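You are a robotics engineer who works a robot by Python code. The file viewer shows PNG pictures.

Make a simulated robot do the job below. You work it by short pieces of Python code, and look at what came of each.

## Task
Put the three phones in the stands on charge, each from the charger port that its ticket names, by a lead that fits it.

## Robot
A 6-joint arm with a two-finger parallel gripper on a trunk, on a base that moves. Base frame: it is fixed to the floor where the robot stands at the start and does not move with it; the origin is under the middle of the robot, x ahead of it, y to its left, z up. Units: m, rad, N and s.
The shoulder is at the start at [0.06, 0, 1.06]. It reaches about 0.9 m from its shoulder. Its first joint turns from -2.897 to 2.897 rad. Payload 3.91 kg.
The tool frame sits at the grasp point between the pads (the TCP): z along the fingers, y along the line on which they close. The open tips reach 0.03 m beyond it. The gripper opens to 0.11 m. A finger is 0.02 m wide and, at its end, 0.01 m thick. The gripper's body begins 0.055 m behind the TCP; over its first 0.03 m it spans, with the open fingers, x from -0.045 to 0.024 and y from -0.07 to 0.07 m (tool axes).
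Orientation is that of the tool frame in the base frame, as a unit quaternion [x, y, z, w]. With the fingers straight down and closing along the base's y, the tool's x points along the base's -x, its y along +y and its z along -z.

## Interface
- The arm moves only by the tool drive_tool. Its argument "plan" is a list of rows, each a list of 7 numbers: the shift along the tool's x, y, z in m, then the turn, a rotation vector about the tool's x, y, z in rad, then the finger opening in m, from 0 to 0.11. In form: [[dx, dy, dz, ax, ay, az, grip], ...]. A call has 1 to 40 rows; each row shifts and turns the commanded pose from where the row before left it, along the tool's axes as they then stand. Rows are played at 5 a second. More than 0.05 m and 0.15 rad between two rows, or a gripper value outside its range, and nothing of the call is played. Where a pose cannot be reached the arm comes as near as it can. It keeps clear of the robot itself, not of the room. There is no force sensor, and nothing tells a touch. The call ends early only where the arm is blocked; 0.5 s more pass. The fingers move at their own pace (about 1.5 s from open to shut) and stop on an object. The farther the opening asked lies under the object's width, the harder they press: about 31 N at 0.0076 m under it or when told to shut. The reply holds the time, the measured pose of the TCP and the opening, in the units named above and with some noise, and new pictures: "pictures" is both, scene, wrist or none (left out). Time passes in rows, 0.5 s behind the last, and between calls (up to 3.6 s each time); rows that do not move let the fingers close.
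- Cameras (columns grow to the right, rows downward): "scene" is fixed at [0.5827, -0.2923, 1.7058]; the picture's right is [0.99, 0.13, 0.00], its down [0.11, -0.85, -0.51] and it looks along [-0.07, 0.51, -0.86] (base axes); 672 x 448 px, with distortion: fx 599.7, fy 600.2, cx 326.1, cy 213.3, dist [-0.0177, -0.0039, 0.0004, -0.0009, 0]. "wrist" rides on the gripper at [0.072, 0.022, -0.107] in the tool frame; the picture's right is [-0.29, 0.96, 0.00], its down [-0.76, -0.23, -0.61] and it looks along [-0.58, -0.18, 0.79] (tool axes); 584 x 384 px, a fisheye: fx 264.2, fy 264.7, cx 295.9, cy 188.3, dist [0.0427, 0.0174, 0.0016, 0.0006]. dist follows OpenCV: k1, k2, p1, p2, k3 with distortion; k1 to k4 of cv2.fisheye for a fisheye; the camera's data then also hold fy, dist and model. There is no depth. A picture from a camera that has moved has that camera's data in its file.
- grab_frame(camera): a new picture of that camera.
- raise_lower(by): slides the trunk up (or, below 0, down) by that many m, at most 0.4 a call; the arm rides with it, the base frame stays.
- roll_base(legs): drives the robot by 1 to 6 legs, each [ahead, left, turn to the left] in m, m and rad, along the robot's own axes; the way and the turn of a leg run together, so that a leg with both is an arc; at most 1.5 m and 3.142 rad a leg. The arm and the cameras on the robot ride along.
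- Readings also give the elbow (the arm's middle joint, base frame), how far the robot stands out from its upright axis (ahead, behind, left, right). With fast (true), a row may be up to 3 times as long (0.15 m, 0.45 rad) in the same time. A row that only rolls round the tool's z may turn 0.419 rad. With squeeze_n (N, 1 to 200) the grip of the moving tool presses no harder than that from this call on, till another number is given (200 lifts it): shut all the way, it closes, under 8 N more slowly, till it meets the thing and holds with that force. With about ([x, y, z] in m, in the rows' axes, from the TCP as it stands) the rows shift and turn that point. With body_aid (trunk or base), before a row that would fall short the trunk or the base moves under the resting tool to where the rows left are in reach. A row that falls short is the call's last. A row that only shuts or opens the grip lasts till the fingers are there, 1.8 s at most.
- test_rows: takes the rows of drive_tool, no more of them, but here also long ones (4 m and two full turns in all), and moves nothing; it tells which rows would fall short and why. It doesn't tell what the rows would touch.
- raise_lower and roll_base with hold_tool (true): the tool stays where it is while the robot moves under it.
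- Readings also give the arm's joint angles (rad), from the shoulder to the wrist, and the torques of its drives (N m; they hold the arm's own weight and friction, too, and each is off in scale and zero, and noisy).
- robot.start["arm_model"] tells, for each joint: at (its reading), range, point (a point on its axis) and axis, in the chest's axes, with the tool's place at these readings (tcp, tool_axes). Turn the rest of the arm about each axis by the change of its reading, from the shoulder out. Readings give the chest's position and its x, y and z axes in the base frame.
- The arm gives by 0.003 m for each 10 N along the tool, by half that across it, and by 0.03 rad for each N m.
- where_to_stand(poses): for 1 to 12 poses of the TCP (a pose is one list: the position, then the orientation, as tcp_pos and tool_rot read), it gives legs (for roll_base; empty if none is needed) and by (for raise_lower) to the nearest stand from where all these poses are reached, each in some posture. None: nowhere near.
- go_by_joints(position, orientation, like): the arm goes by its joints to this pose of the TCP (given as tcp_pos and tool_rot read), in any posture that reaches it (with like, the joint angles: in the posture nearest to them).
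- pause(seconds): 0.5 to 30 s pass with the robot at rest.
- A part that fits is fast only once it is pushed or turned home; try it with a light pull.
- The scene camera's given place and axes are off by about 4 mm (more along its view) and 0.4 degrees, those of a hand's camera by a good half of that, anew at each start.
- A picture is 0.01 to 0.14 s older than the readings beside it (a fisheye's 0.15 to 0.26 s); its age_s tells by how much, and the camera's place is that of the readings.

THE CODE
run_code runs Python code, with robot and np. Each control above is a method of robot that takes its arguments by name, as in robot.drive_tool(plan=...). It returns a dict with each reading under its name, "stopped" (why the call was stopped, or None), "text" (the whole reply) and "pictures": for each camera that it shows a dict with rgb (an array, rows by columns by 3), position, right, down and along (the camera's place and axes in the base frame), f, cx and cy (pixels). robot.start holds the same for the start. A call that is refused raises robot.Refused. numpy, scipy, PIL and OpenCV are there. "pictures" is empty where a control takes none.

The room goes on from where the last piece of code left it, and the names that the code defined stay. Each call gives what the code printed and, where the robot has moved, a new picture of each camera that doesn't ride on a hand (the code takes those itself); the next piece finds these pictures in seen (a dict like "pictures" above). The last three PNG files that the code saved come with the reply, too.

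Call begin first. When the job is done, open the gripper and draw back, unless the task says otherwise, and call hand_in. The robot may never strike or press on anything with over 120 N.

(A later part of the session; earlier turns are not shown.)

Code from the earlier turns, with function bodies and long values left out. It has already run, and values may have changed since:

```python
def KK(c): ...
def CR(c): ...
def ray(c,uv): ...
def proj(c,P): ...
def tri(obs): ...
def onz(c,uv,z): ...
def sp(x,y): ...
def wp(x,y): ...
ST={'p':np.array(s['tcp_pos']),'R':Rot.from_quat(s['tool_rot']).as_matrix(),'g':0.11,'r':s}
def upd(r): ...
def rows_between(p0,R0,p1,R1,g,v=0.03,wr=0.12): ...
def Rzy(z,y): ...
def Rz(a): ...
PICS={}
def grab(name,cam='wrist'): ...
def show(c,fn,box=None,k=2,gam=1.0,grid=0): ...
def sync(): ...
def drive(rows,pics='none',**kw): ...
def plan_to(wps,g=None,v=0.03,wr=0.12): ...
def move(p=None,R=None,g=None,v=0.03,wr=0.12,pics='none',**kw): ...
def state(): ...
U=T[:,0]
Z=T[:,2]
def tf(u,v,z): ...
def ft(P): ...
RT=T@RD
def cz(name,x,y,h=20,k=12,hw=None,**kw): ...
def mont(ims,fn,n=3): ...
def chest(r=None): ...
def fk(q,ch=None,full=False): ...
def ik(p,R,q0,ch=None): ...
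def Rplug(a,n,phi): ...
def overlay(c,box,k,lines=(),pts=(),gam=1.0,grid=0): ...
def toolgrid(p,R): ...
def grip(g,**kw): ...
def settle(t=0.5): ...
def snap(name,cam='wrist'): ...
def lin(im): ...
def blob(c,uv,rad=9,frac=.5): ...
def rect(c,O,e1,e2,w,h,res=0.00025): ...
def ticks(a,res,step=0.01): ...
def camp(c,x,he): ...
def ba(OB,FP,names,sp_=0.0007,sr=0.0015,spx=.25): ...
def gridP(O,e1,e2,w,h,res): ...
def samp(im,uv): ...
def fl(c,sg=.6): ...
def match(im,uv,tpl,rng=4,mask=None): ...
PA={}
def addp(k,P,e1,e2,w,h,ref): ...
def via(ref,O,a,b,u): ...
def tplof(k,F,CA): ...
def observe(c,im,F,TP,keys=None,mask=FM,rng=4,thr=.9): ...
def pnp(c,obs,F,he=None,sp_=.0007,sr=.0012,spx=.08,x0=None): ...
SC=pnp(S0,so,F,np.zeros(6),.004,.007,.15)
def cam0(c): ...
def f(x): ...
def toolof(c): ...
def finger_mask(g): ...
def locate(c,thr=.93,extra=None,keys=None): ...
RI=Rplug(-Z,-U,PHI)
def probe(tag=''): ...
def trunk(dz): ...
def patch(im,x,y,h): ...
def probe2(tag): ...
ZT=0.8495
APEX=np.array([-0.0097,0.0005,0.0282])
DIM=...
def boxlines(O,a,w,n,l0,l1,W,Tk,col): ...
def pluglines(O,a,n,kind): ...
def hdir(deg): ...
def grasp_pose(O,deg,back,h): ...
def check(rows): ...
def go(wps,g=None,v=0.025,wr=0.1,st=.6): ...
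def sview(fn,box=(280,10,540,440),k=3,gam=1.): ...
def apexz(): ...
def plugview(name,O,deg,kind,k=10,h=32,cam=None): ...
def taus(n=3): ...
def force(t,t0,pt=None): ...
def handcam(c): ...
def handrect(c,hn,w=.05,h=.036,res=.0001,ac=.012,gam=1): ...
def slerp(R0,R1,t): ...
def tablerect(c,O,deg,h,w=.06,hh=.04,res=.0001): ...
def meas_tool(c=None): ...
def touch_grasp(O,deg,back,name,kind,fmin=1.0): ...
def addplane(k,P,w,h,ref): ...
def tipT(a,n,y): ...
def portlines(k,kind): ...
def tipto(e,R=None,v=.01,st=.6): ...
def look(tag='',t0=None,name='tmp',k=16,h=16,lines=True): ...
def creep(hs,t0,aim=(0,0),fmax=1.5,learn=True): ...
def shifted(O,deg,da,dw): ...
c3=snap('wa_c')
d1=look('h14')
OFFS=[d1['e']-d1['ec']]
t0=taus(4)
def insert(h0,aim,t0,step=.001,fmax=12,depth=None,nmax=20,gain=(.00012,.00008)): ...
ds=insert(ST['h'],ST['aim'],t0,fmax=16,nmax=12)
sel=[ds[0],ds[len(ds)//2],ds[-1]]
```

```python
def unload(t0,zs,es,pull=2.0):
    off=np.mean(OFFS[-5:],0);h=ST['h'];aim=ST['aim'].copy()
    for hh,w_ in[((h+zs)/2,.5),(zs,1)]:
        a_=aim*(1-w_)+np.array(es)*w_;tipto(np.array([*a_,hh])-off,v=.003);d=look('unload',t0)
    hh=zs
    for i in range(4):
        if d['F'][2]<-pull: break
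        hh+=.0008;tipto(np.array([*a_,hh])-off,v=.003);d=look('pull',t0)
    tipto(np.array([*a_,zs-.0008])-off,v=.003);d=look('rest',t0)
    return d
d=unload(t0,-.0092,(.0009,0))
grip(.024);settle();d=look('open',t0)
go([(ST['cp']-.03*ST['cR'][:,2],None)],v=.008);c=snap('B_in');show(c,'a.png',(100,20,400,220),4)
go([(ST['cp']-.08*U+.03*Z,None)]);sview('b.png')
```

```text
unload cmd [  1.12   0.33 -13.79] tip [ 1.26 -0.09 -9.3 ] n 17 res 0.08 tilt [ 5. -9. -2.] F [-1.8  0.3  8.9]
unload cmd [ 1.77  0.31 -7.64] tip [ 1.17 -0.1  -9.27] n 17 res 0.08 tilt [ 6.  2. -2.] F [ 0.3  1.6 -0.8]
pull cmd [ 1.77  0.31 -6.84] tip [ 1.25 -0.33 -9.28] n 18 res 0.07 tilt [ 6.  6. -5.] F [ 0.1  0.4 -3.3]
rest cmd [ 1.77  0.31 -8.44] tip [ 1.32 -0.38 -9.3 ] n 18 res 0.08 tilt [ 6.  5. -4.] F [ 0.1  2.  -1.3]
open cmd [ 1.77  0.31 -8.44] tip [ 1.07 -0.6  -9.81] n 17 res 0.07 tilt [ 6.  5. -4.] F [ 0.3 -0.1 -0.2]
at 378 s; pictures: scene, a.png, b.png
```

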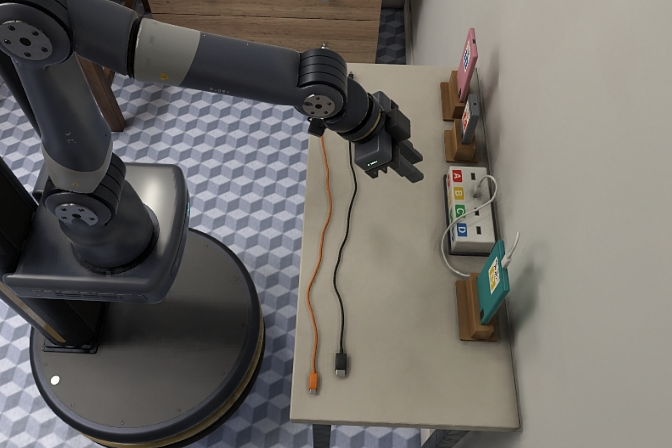

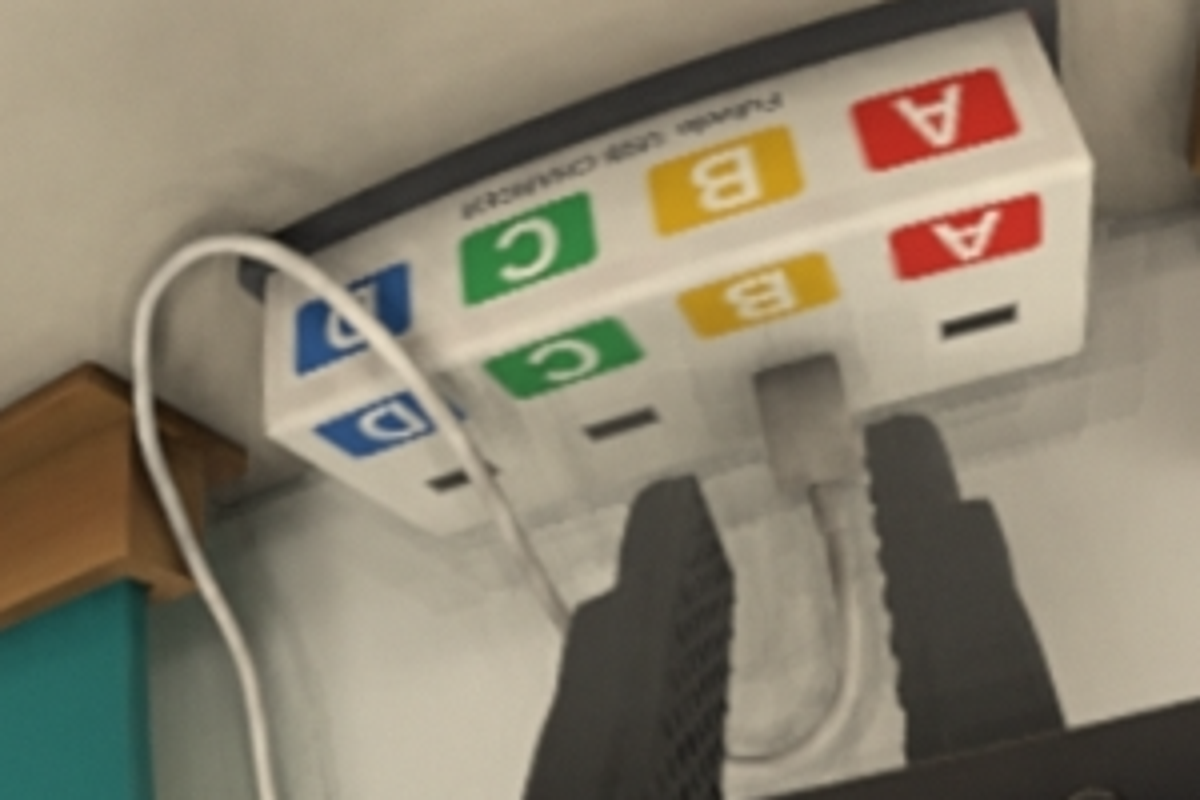

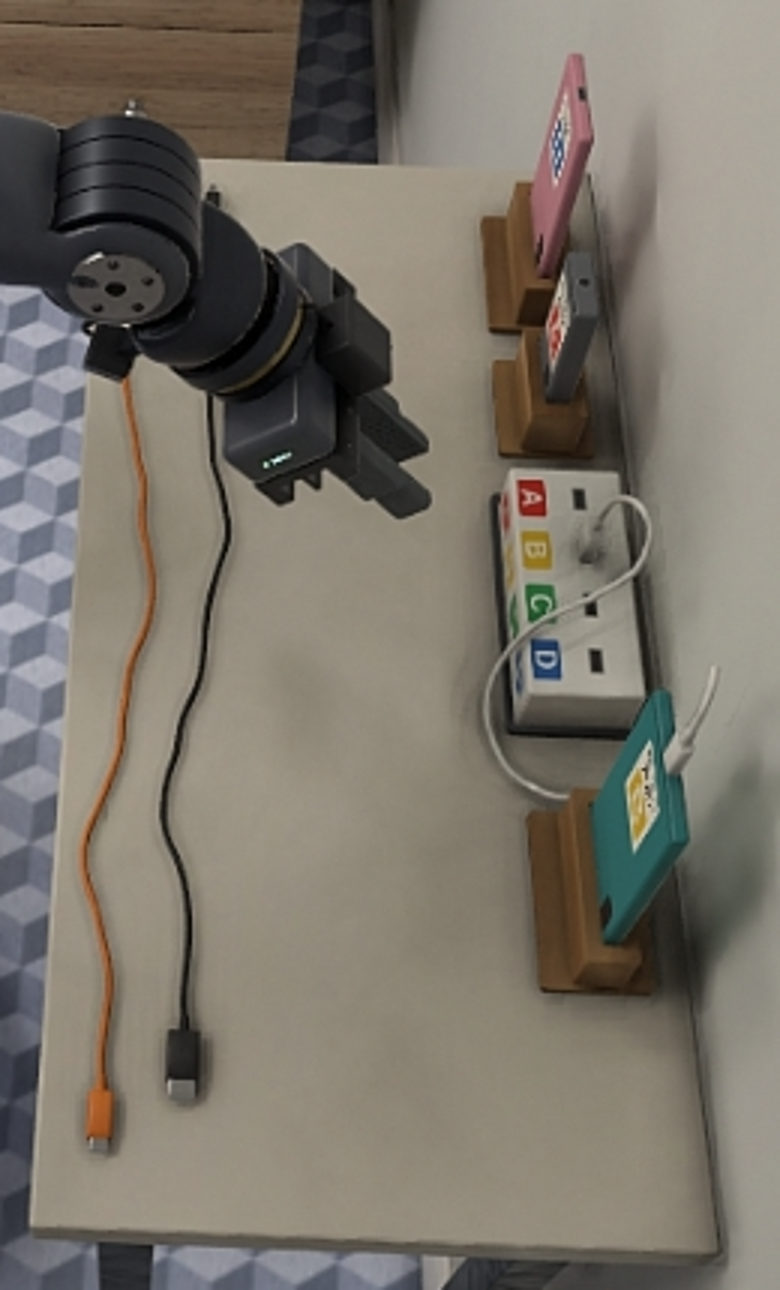

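```python
f1=tf(.5685,.4755,ZT);deg=89
p,R=grasp_pose(f1,deg,.014,.035)
go([(tf(.58,.36,1.0),R)],g=.027,wr=.12);go([(p,R)]);state()
c=snap('br1');d=cam0(c);show(c,'a.png')
mont([tablerect(d,f1,deg,.008)],'b.png',1)
```

```text
t 384.5 p [0.5214 0.4964 0.9095] err mm [-0.7 -2.1 -0.6] mrad [ 8.  5. -6.] gap 0.0267 q [-0.236, 0.496, 0.0, 1.529, 0.995, 1.101, 1.354] tau [0.26, -13.97, -0.53, -6.16, 0.82, 0.24, -0.01]
at 385 s; pictures: scene, a.png, b.png
```

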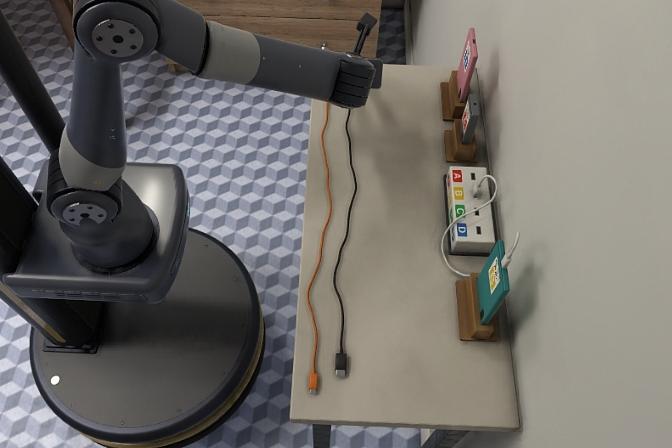

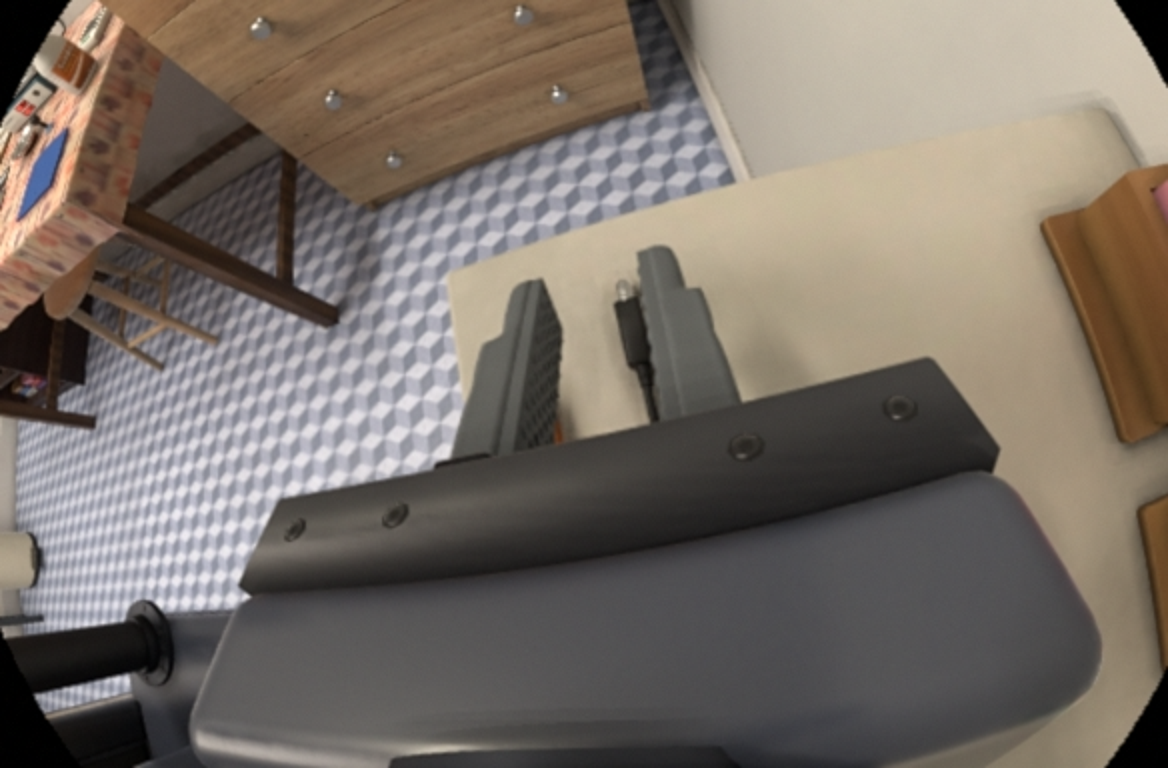

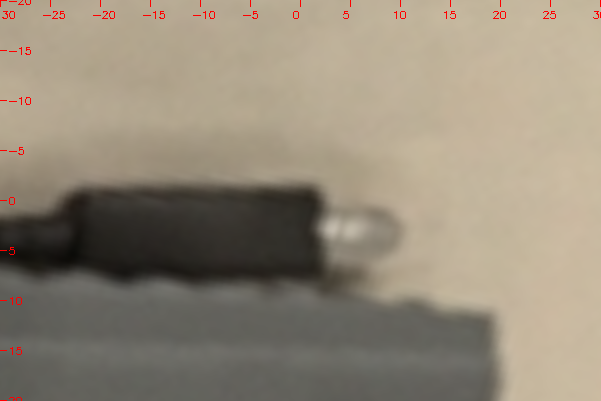

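```python
DIM['R']=dict(L=.023,w=.009,t=.009,l=.009,tw=.005,tt=.005)
Oc=shifted(f1,deg,.002,.0032);deg=89.5
t0=touch_grasp(Oc,deg,.015,'br','R')
grip(0.0);settle(.5);print(apexz(),force(taus(2),t0,APEX),ST['r']['finger_gap'])
c1=snap('br_g')
go([(ST['cp']+.03*Z,None)],v=.006);state();c2=snap('br_l')
mont([handrect(PICS['br_t'],.0055,gam=.7),handrect(c1,.0055,gam=.7),handrect(c2,.0055,gam=.7)],'a.png',3)
```

```text
err [0.2054 1.5219 1.0836]
[851.9 854.9 854.6 854.3] [ 0.   0.1 -0.1]
[851.2 854.  851.7 853.1] [-0.1  0.3 -0.3]
[850.5 854.  851.7 853.1] [-0.  -0.  -0.1]
[849.8 853.9 852.7 852.6] [0. 0. 0.]
[849.1 851.8 851.  852.3] [-0.8  1.   1.8]
[849.1 851.7 851.  851.8] [0.9713 1.4691 2.4536] 0.0091
t 402.8 p [0.5255 0.4979 0.9056] err mm [ 0.1 -0.3  0.9] mrad [ 8.  5. -4.] gap 0.0091 q [-0.234, 0.515, 0.0, 1.511, 0.993, 1.108, 1.346] tau [0.08, -13.61, -0.39, -5.89, 0.9, 0.25, 0.03]
at 403 s; pictures: scene, a.png
```

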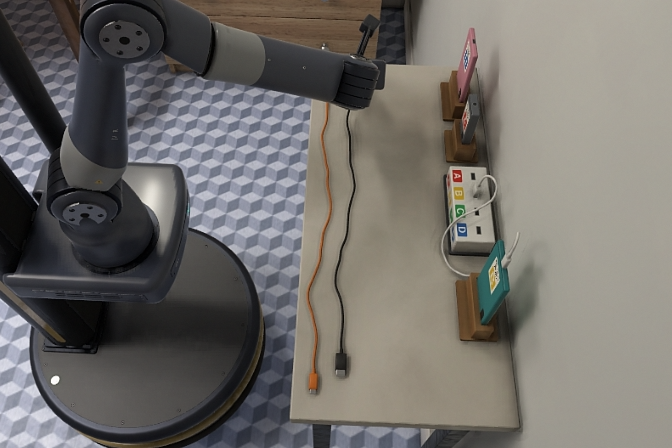

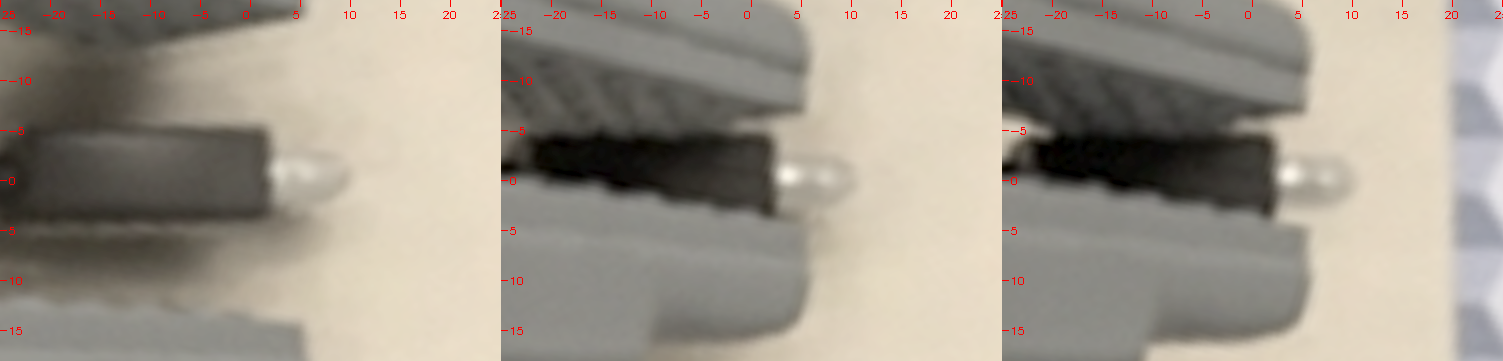

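```python
Rg=ST['cR'].copy()
go([(tf(.58,.445,.96),None),(tf(.63,.40,1.03),slerp(Rg,RI,.5))]);a=sview(None)
go([(tf(.69,.325,1.035),RI)]);state();b=sview(None);mont([a,b],'a.png',2)
c3=snap('br_c');show(c3,'b.png')
mont([handrect(c2,.0055,w=.03,h=.02,res=.00005,ac=.018),handrect(c3,.0055,w=.03,h=.02,res=.00005,ac=.018)],'c.png',2)
```

```text
t 410.1 p [0.6572 0.3884 1.0358] err mm [ 1.5 -1.2  0.8] mrad [ 8.  2. -8.] gap 0.0091 q [-0.314, 0.379, 0.0, 1.21, -0.25, 0.897, 0.412] tau [0.16, -13.0, -0.27, -7.62, -0.21, -0.66, 0.06]
at 410 s; pictures: scene, a.png, b.png, c.png
```

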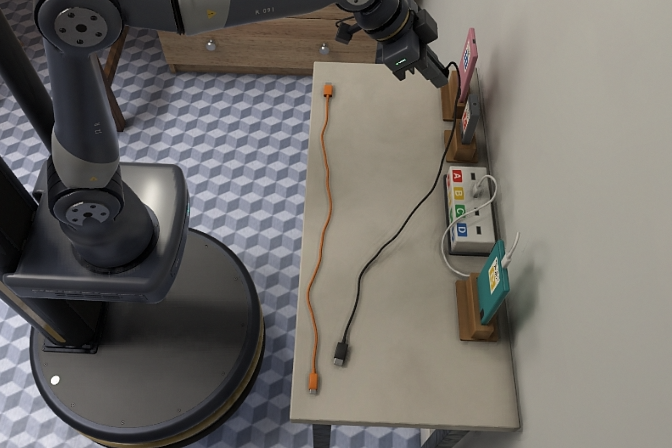

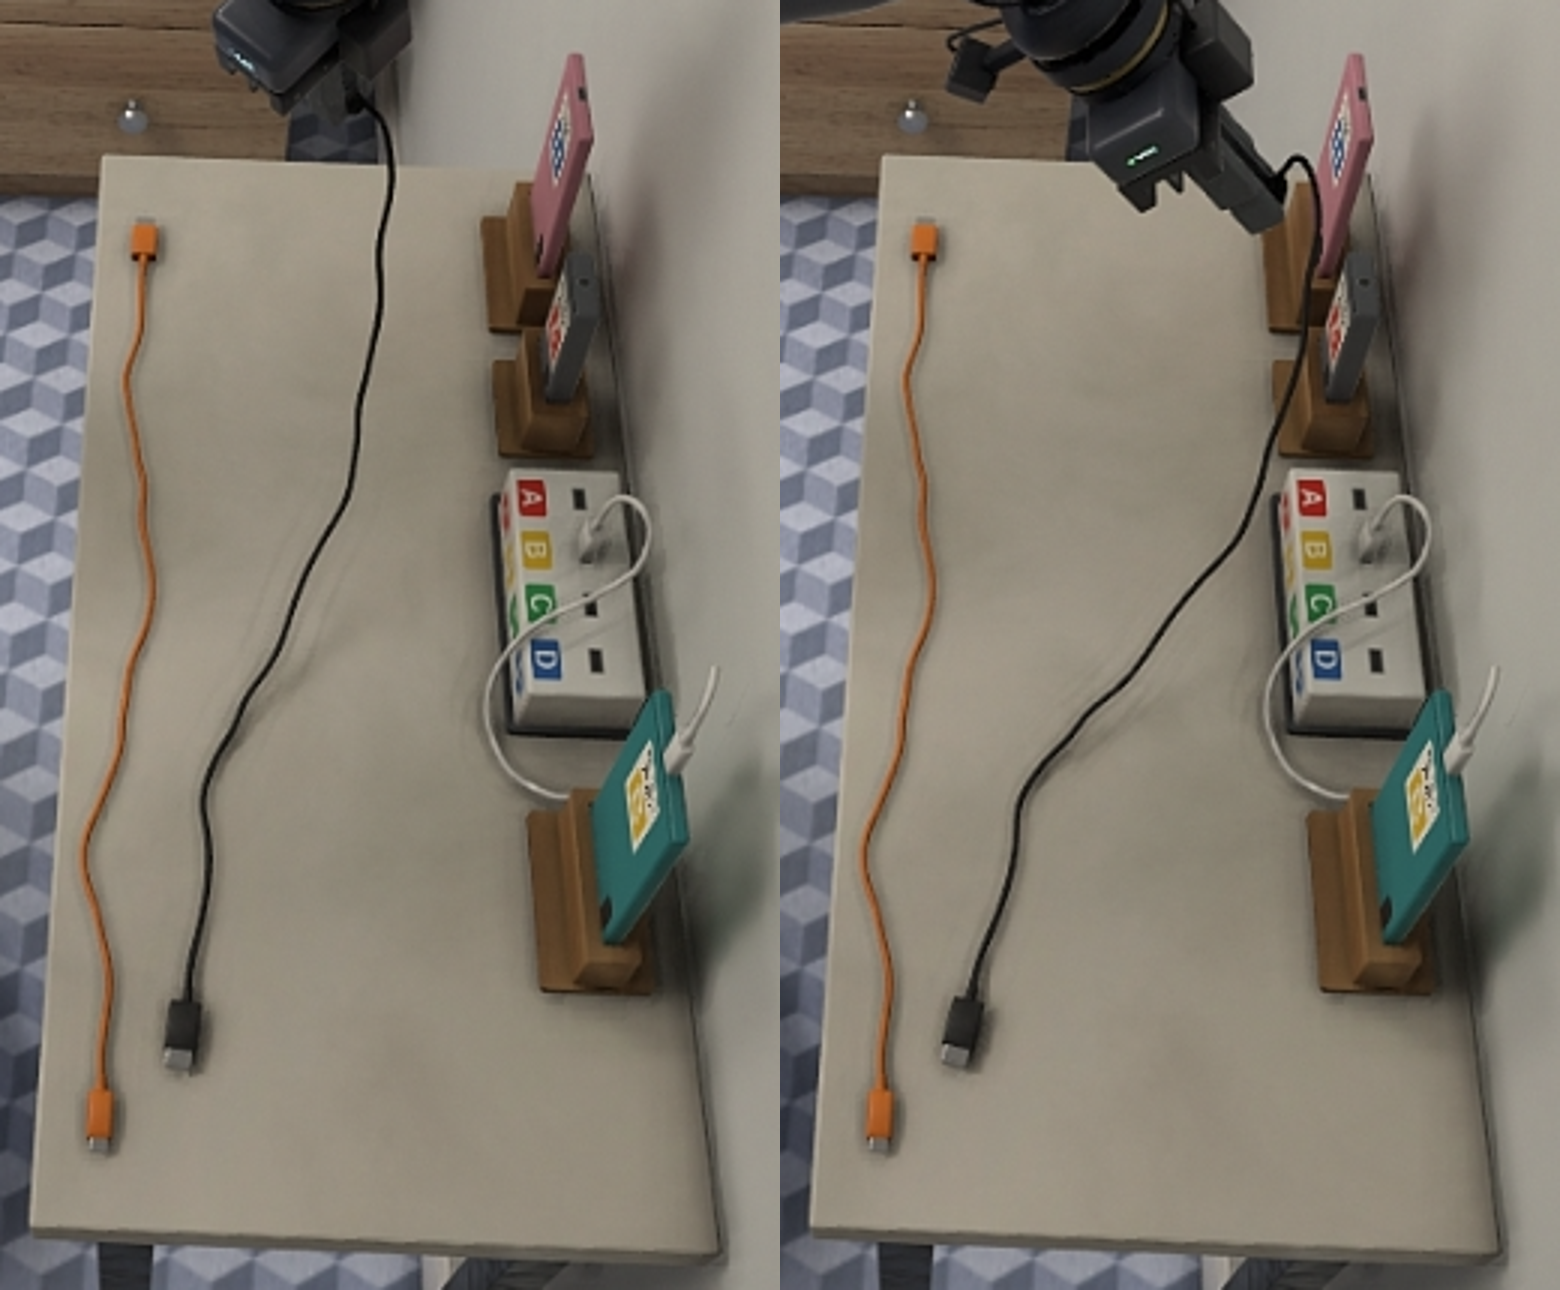

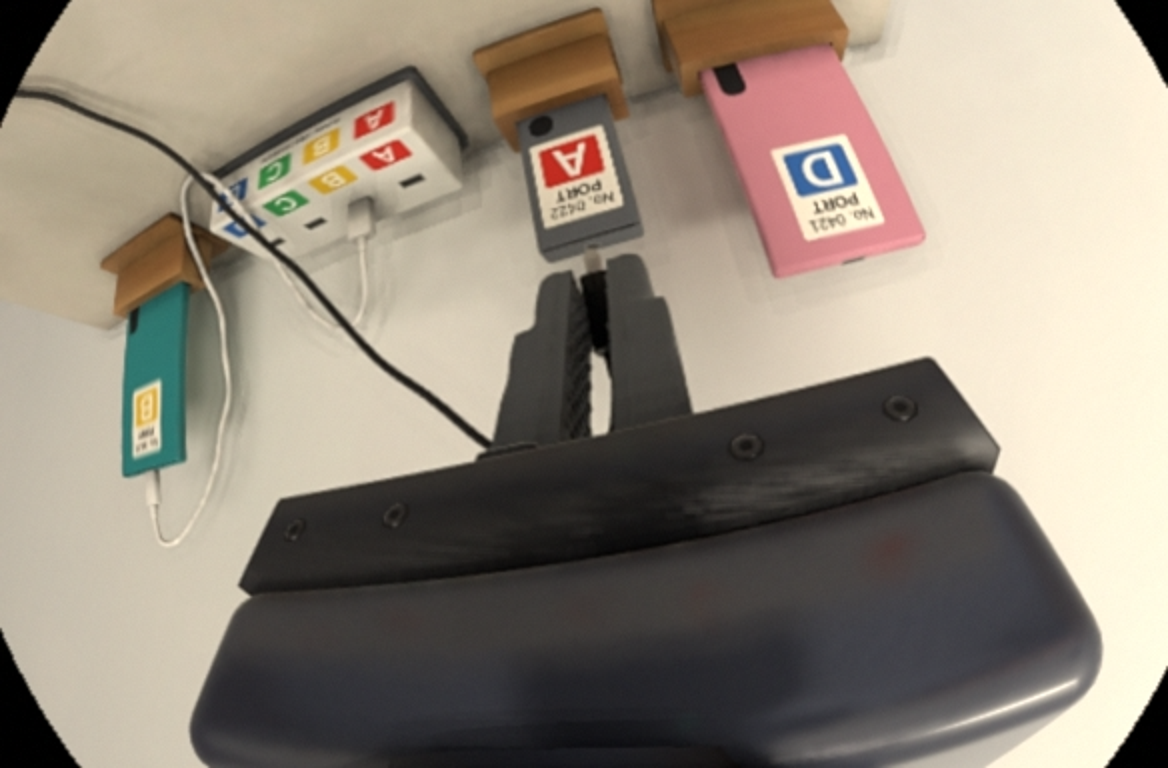

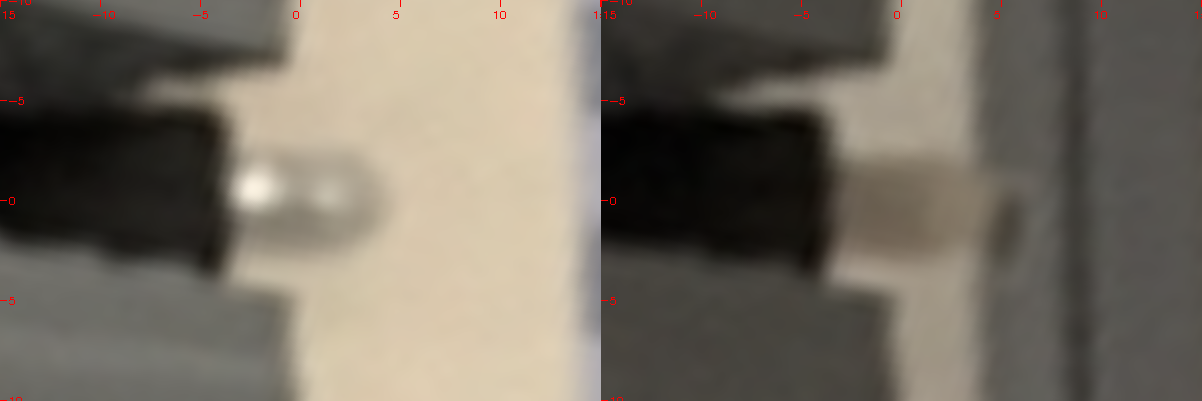

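```python
TIP=tipT(.0223,.0038,.0004);KIND='R';PORT='grey'
tipto([-.02,0,.03]);tipto([0,0,.013]);d1=look('h13');OFFS=[d1['e']-d1['ec']]
t0=taus(4)
ds=creep([.007,.005,.0035,.002,.001,0,-.001,-.002,-.003],t0)
print(ds[-1]['ob'])
sel=[ds[1],ds[-2],ds[-1]]
mont([d['im'] for d in sel]+[d['raw'] for d in sel],'a.png',3);show(ds[-1],'b.png')
```

```text
h13 cmd [ 0.  0. 13.] tip [ 0.55 -1.47 13.87] n 19 res 0.05 tilt [11.  2. -5.] F 
h7.0 cmd [-0.55  1.47  6.13] tip [ 0.22 -0.01  6.56] n 19 res 0.06 tilt [11.  4. -5.] F [ 0.2  0.3 -0.1]
h5.0 cmd [-0.65  1.48  4.35] tip [0.02 0.65 4.64] n 20 res 0.07 tilt [11.  4. -4.] F [ 0.3  0.  -0.2]
h3.5 cmd [-0.66  1.27  2.97] tip [0.86 0.41 3.8 ] n 21 res 0.07 tilt [11.  3. -5.] F [0.  0.1 0.1]
h2.0 cmd [-0.87  1.16  1.39] tip [ 0.61 -0.14  1.47] n 19 res 0.07 tilt [11.  4. -4.] F [-0.2  0.1 -0. ]
h1.0 cmd [-1.    1.19  0.5 ] tip [-0.54 -0.48  0.59] n 19 res 0.07 tilt [11.  3. -4.] F [-0.1  0.2  0.2]
h0.0 cmd [-0.98  1.23 -0.34] tip [-0.55 -0.47  0.57] n 19 res 0.06 tilt [11.  4. -4.] F [ 0.2  0.1 -0. ]
h-1.0 cmd [-0.91  1.27 -1.44] tip [ 0.68  0.19 -0.8 ] n 19 res 0.06 tilt [11.  3. -4.] F [ 0.3  0.3 -0.1]
h-2.0 cmd [-0.91  1.27 -2.44] tip [ 0.48 -0.08 -1.39] n 16 res 0.08 tilt [11.  1. -5.] F [0.5 0.3 0.5]
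h-3.0 cmd [-0.91  1.27 -3.44] tip [ 0.32 -0.12 -2.06] n 15 res 0.09 tilt [10.  1. -6.] F [0.5 0.7 1.5]
['tA', 'fA', 'A', 'tB', 'fB', 'D', 'greyL', 'greyC', 'pinkL', 'pinkT', 'pinkC', 'greyLr', 'pinkLl', 'pinkTl', 'pinkLr']
at 435 s; pictures: scene, a.png, b.png
```

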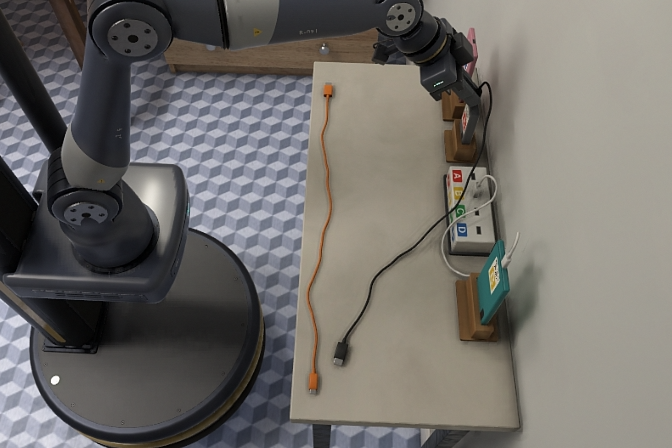

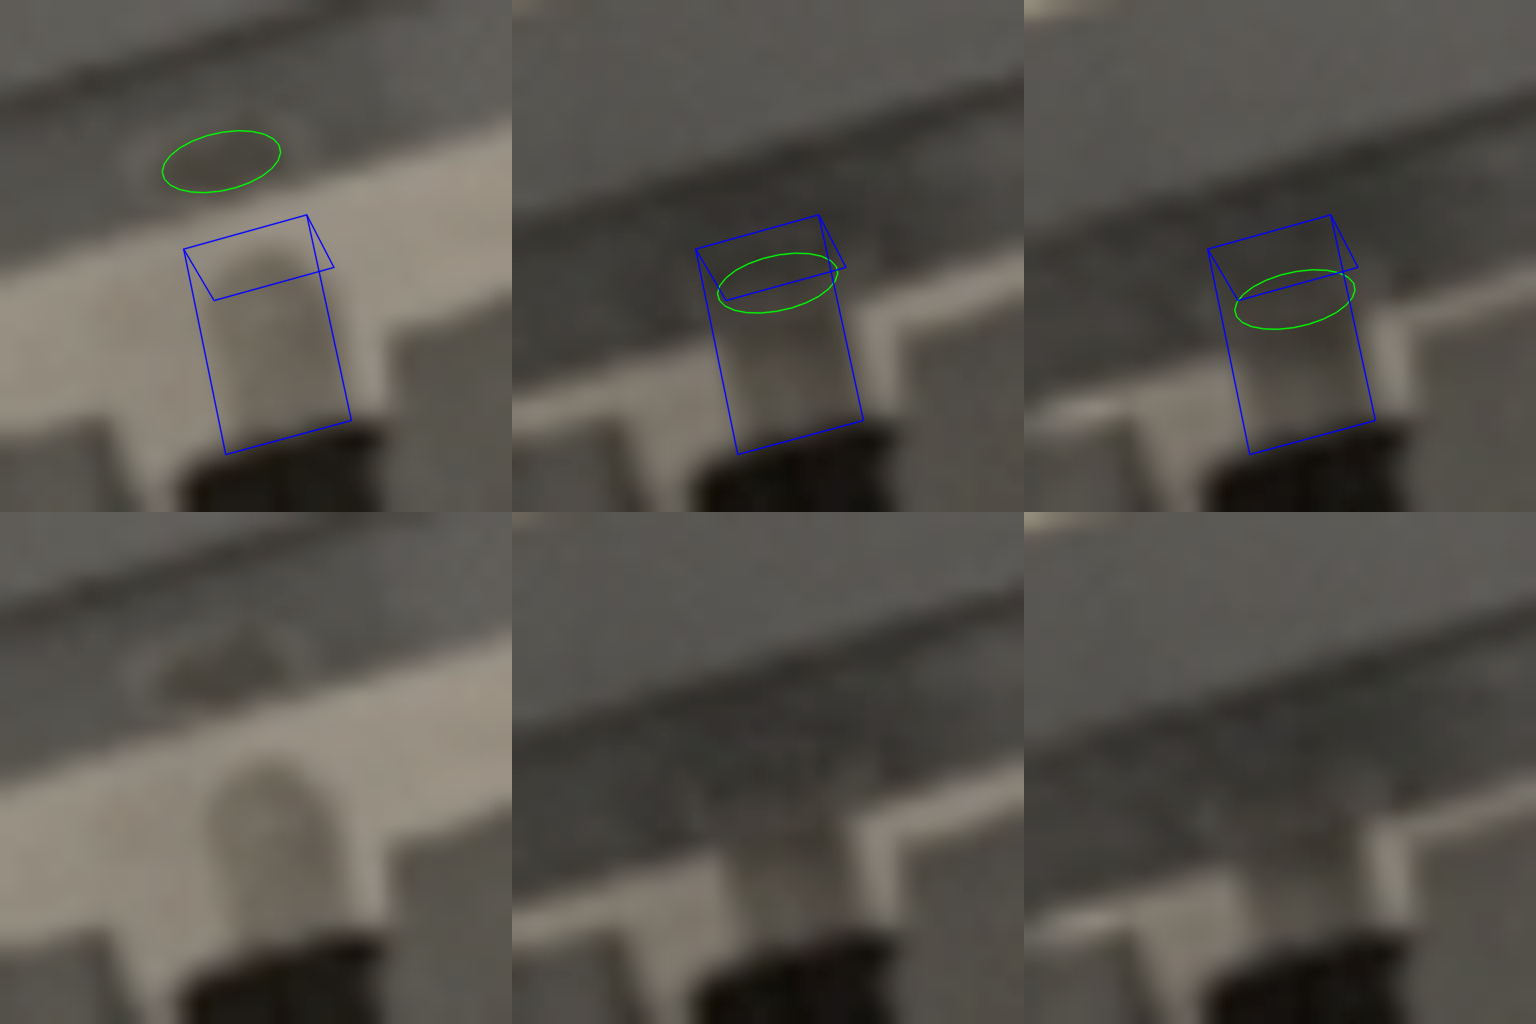

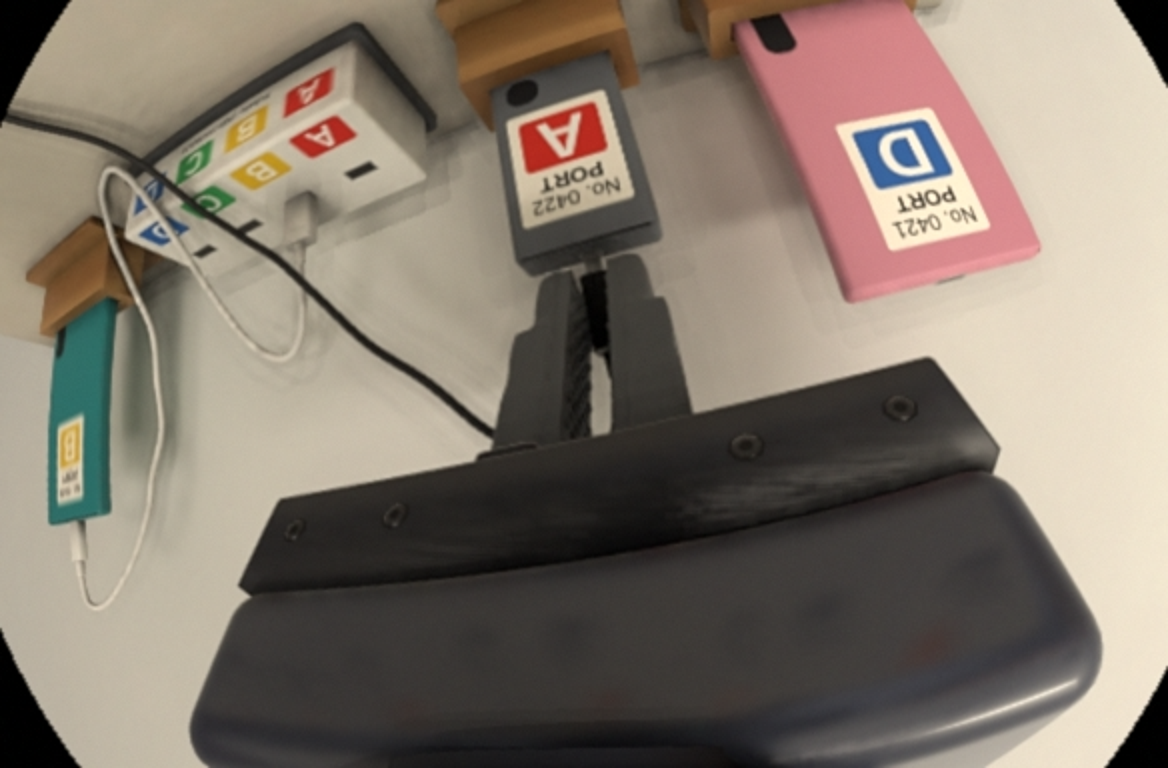

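```python
KEYS=None
_loc=locate
def locate(c,thr=.93,extra=None,keys=None): return _loc(c,thr,extra,keys or KEYS)
KEYS=[k for k in PA if k.startswith('grey')]
ds=insert(-.004,(.0003,.0001),t0,fmax=13,nmax=14)
sel=[ds[0],ds[len(ds)//2],ds[-1]]
mont([d['im'] for d in sel]+[d['raw'] for d in sel],'a.png',3)
mont([handrect(c3,.0055,gam=.7),handrect(ds[-1],.0055,gam=.7)],'b.png',2)
```

```text
h-4.0 aim 0.3 0.1 cmd [-0.61  1.37 -4.44] tip [ 0.68 -0.15 -2.62] n 7 res 0.05 tilt [10.  0. -6.] F [0.3 0.8 2.6]
h-5.0 aim 0.3 0.2 cmd [-0.58  1.43 -5.44] tip [ 0.41 -0.16 -2.93] n 7 res 0.06 tilt [10.  0. -6.] F [0.5 0.7 3.2]
h-6.5 aim 0.4 0.2 cmd [-0.52  1.49 -6.94] tip [ 0.58 -0.16 -4.14] n 7 res 0.07 tilt [11. -4. -5.] F [0.4 1.  4.9]
h-8.0 aim 0.4 0.3 cmd [-0.47  1.57 -8.44] tip [ 1.05 -0.18 -4.88] n 7 res 0.05 tilt [10. -4. -6.] F [0.1 0.7 6. ]
h-9.5 aim 0.4 0.4 cmd [-0.46  1.63 -9.94] tip [ 1.1  -0.14 -5.42] n 7 res 0.06 tilt [10. -7. -6.] F [ 0.3 -0.6  7.2]
h-11.0 aim 0.5 0.3 cmd [ -0.43   1.58 -11.44] tip [ 0.64 -0.14 -5.68] n 7 res 0.06 tilt [ 11. -10.  -7.] F [0.6 0.5 8.6]
h-12.5 aim 0.6 0.3 cmd [ -0.36   1.62 -12.94] tip [ 0.67 -0.08 -6.19] n 7 res 0.06 tilt [ 11. -11.  -6.] F [ 1.1 -0.8 10.2]
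h-14.0 aim 0.7 0.3 cmd [ -0.22   1.55 -14.44] tip [ 0.91 -0.1  -9.33] n 7 res 0.05 tilt [11. -7. -5.] F [-0.   0.5  7.6]
h-15.5 aim 0.7 0.3 cmd [ -0.22   1.59 -15.94] tip [  0.72  -0.04 -10.24] n 7 res 0.07 tilt [ 10. -10.  -7.] F [ 0.9 -1.1  8.4]
h-17.0 aim 0.8 0.2 cmd [ -0.12   1.5  -17.44] tip [  1.09  -0.08 -10.49] n 7 res 0.06 tilt [ 11. -11.  -8.] F [ 0.3 -1.4 10.7]
h-18.5 aim 0.8 0.1 cmd [ -0.09   1.39 -18.94] tip [  1.    -0.09 -10.48] n 7 res 0.05 tilt [ 12. -14.  -5.] F [-0.1  0.2 12.2]
h-20.0 aim 0.8 0.1 cmd [ -0.1    1.41 -20.44] tip [  1.1   -0.11 -10.53] n 7 res 0.05 tilt [ 13. -15.  -5.] F [ 0.1  0.5 14. ]
at 459 s; pictures: scene, a.png, b.png
```

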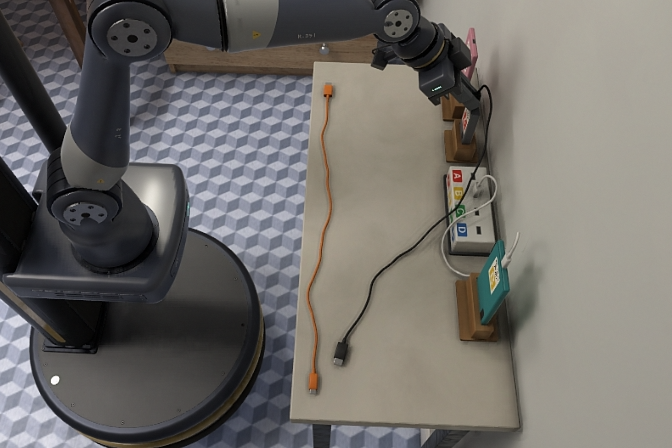

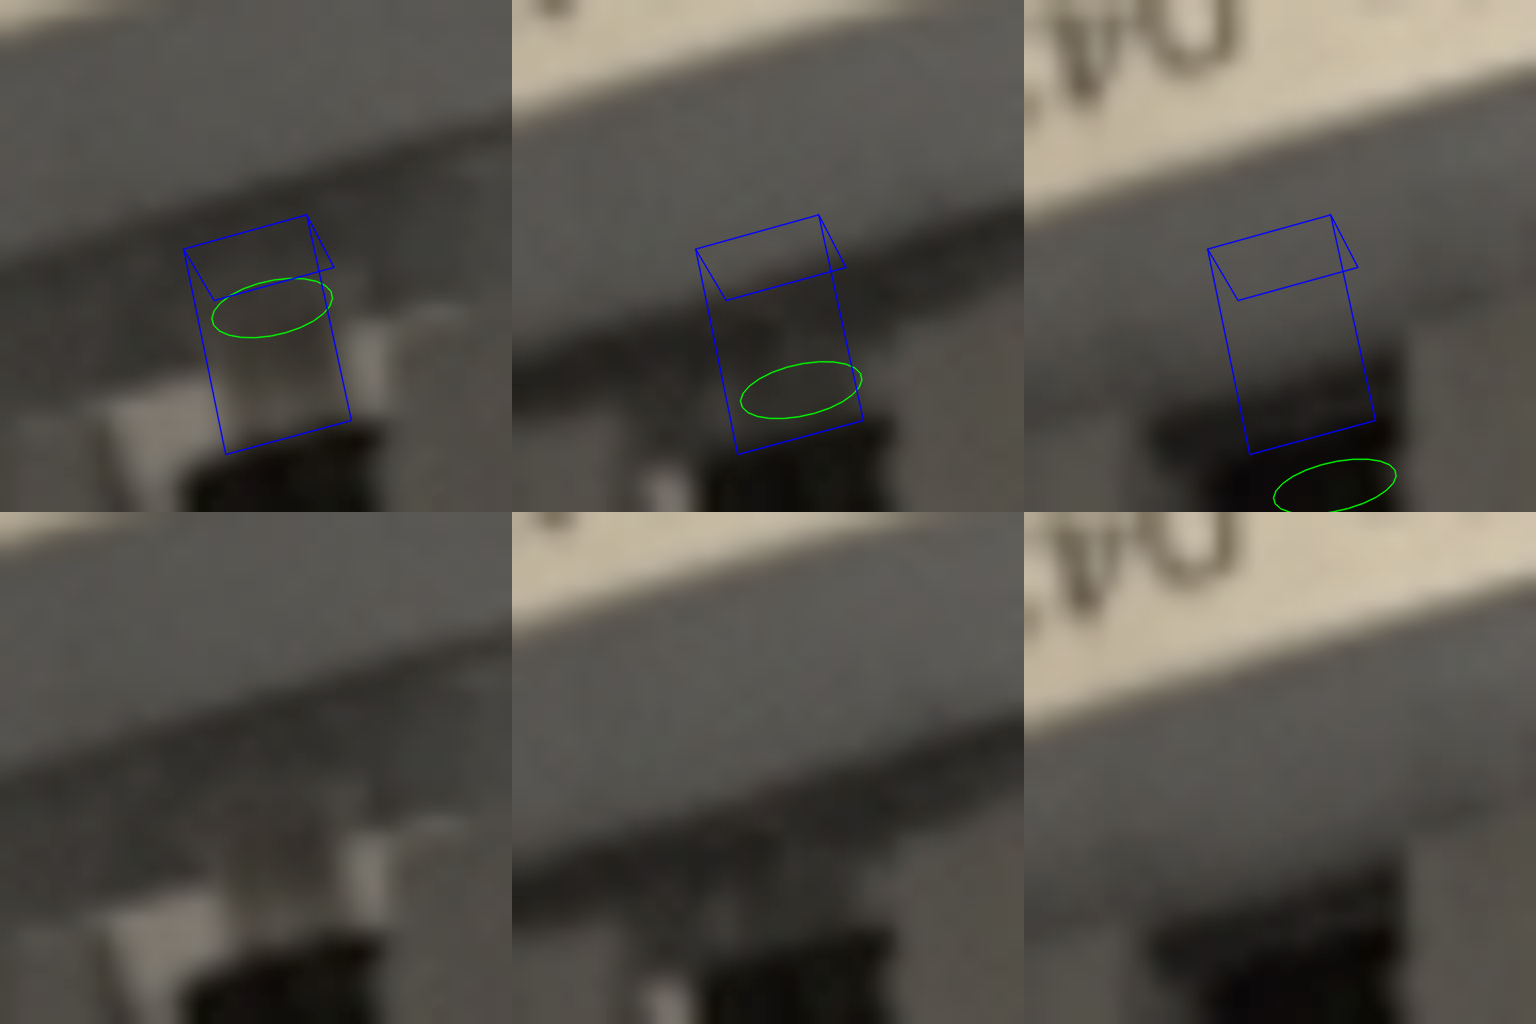

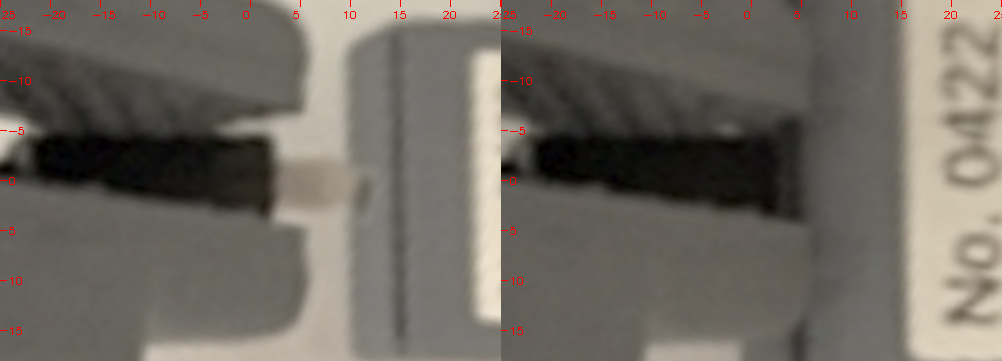

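```python
d=unload(t0,-.0105,(.0006,.0001),pull=.7)
ds=creep([-.012],t0,aim=(.0006,.0001),learn=False)
grip(.024);settle();d=look('open',t0)
go([(ST['cp']-.03*ST['cR'][:,2],None)],v=.008);c=snap('grey_in');show(c,'a.png',(100,20,400,220),4)
go([(ST['cp']-.08*U+.03*Z,None)]);sview('b.png');KEYS=None
```

```text
unload cmd [ -0.2    1.41 -15.69] tip [  0.28  -0.09 -10.11] n 7 res 0.07 tilt [12. -6. -4.] F [1.2 0.6 6.5]
unload cmd [ -0.31   1.37 -10.94] tip [  0.31  -0.26 -10.05] n 7 res 0.10 tilt [ 6.  4. -5.] F [ 0.4  0.1 -0.5]
pull cmd [ -0.31   1.37 -10.14] tip [  0.3   -0.26 -10.04] n 7 res 0.09 tilt [ 6.  3. -5.] F [ 0.6  0.3 -0.7]
pull cmd [-0.31  1.37 -9.34] tip [  0.89  -0.23 -10.39] n 6 res 0.07 tilt [ 6.  2. -6.] F [ 0.4 -0.1 -0.7]
rest cmd [ -0.31   1.37 -11.74] tip [ 0.14 -0.05 -9.94] n 7 res 0.08 tilt [ 9.  3. -7.] F [ 0.3 -0.  -0.5]
h-12.0 cmd [ -0.31   1.37 -12.44] tip [ 0.18 -0.08 -9.96] n 7 res 0.08 tilt [ 9.  4. -6.] F [ 0.4  0.1 -0.8]
open cmd [ -0.31   1.37 -12.44] tip [-0.05 -0.63 -9.73] n 7 res 0.07 tilt [ 9.  3. -7.] F [0.4 0.2 0. ]
at 478 s; pictures: scene, a.png, b.png
```

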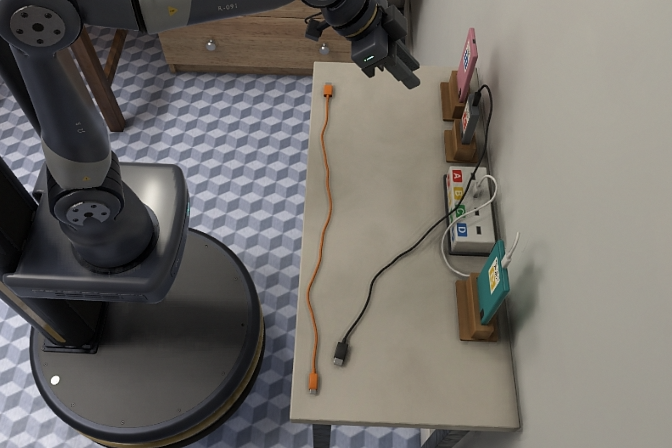

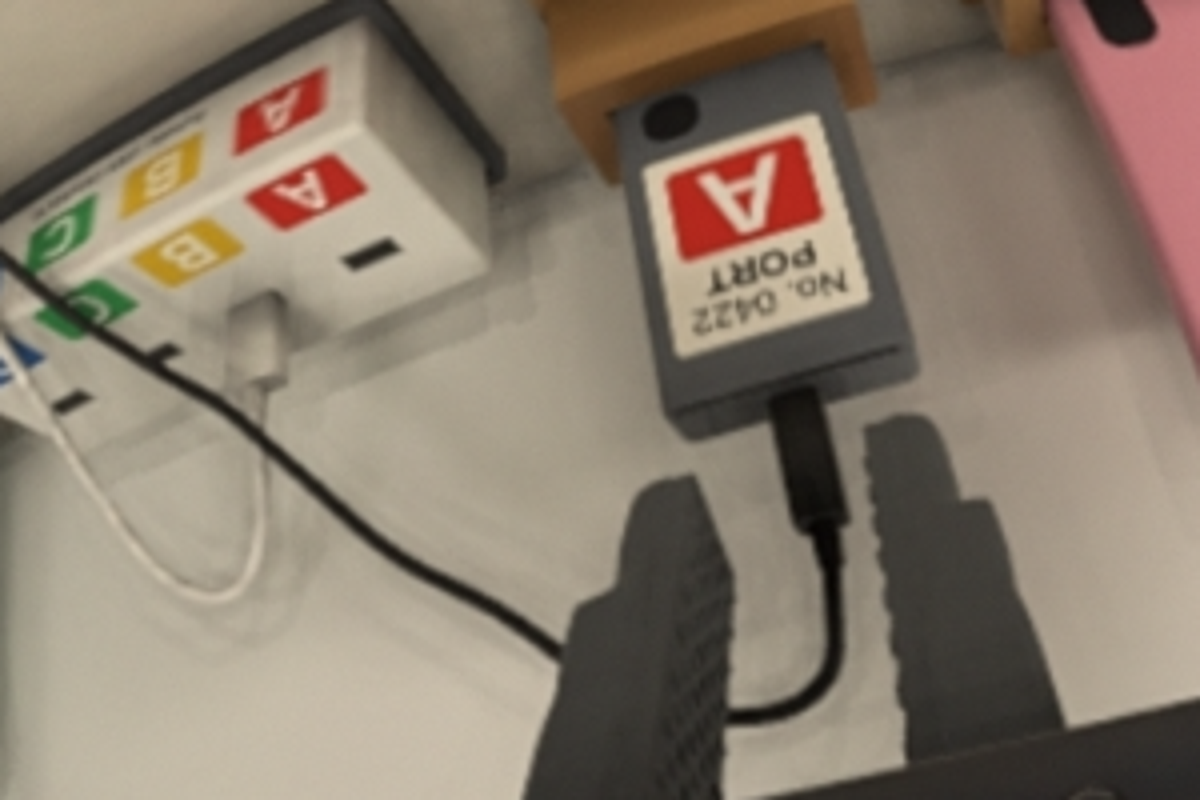

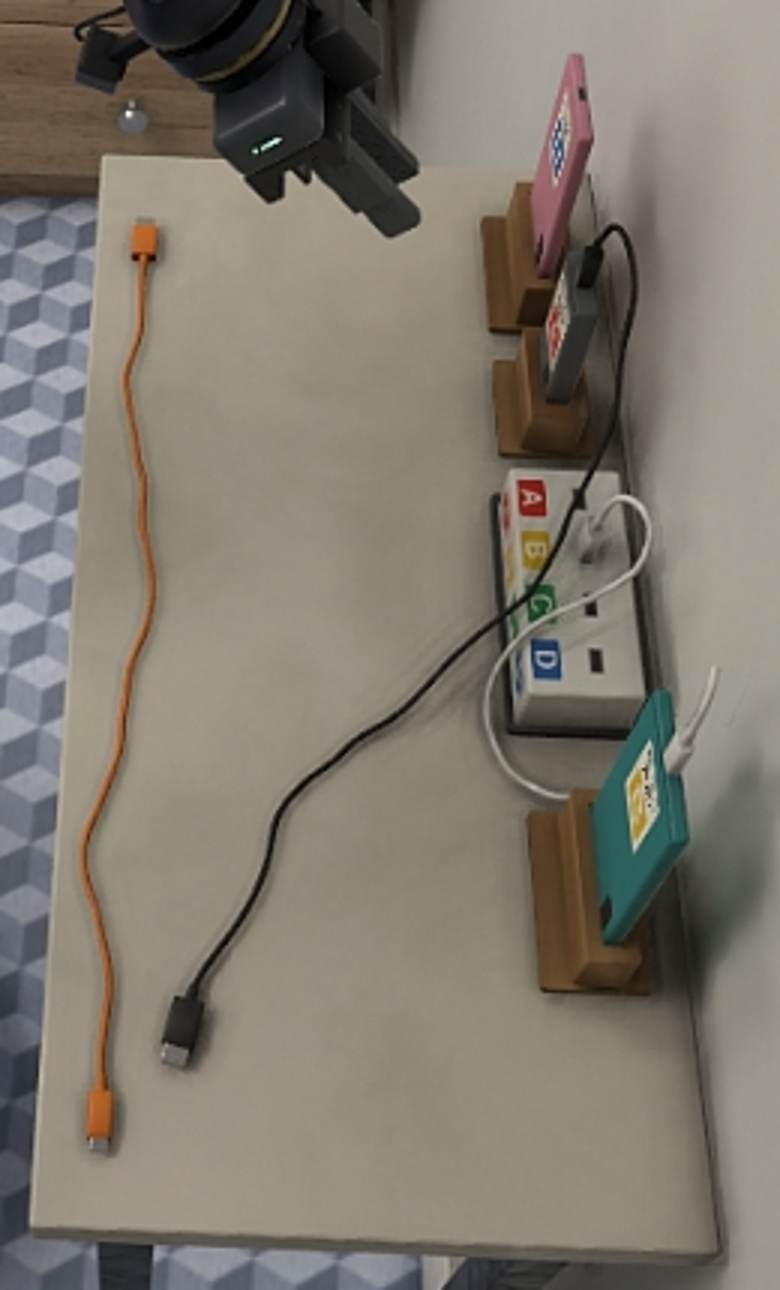

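```python
b1=onz(SC,sp(189,997),ZT+.007);f1=onz(SC,sp(178,1038),ZT+.007);print(ft(b1),ft(f1))
deg=np.degrees(np.arctan2(*(ft(f1-b1)[[1,0]])));print(deg)
p,R=grasp_pose(f1,deg,.016,.035)
go([(tf(.58,.2,1.05),RT),(tf(.57,.02,1.0),R)],g=.032,wr=.13);go([(p,R)]);state()
c=snap('ba1');d=cam0(c);show(c,'a.png')
mont([tablerect(d,f1,deg,.008)],'b.png',1)
```

```text
[ 0.5708 -0.0529  0.8565] [ 0.5661 -0.0736  0.8565]
-102.87334477512123
t 485.6 p [0.5718 0.0117 0.9074] err mm [-3.3 -0.3 -2.7] mrad [ 5.  3. -7.] gap 0.0323 q [0.159, 0.588, 0.0, 1.388, -0.89, 1.365, -1.218] tau [0.14, -14.91, -0.43, -5.76, -0.89, 0.35, 0.03]
at 486 s; pictures: scene, a.png, b.png
```

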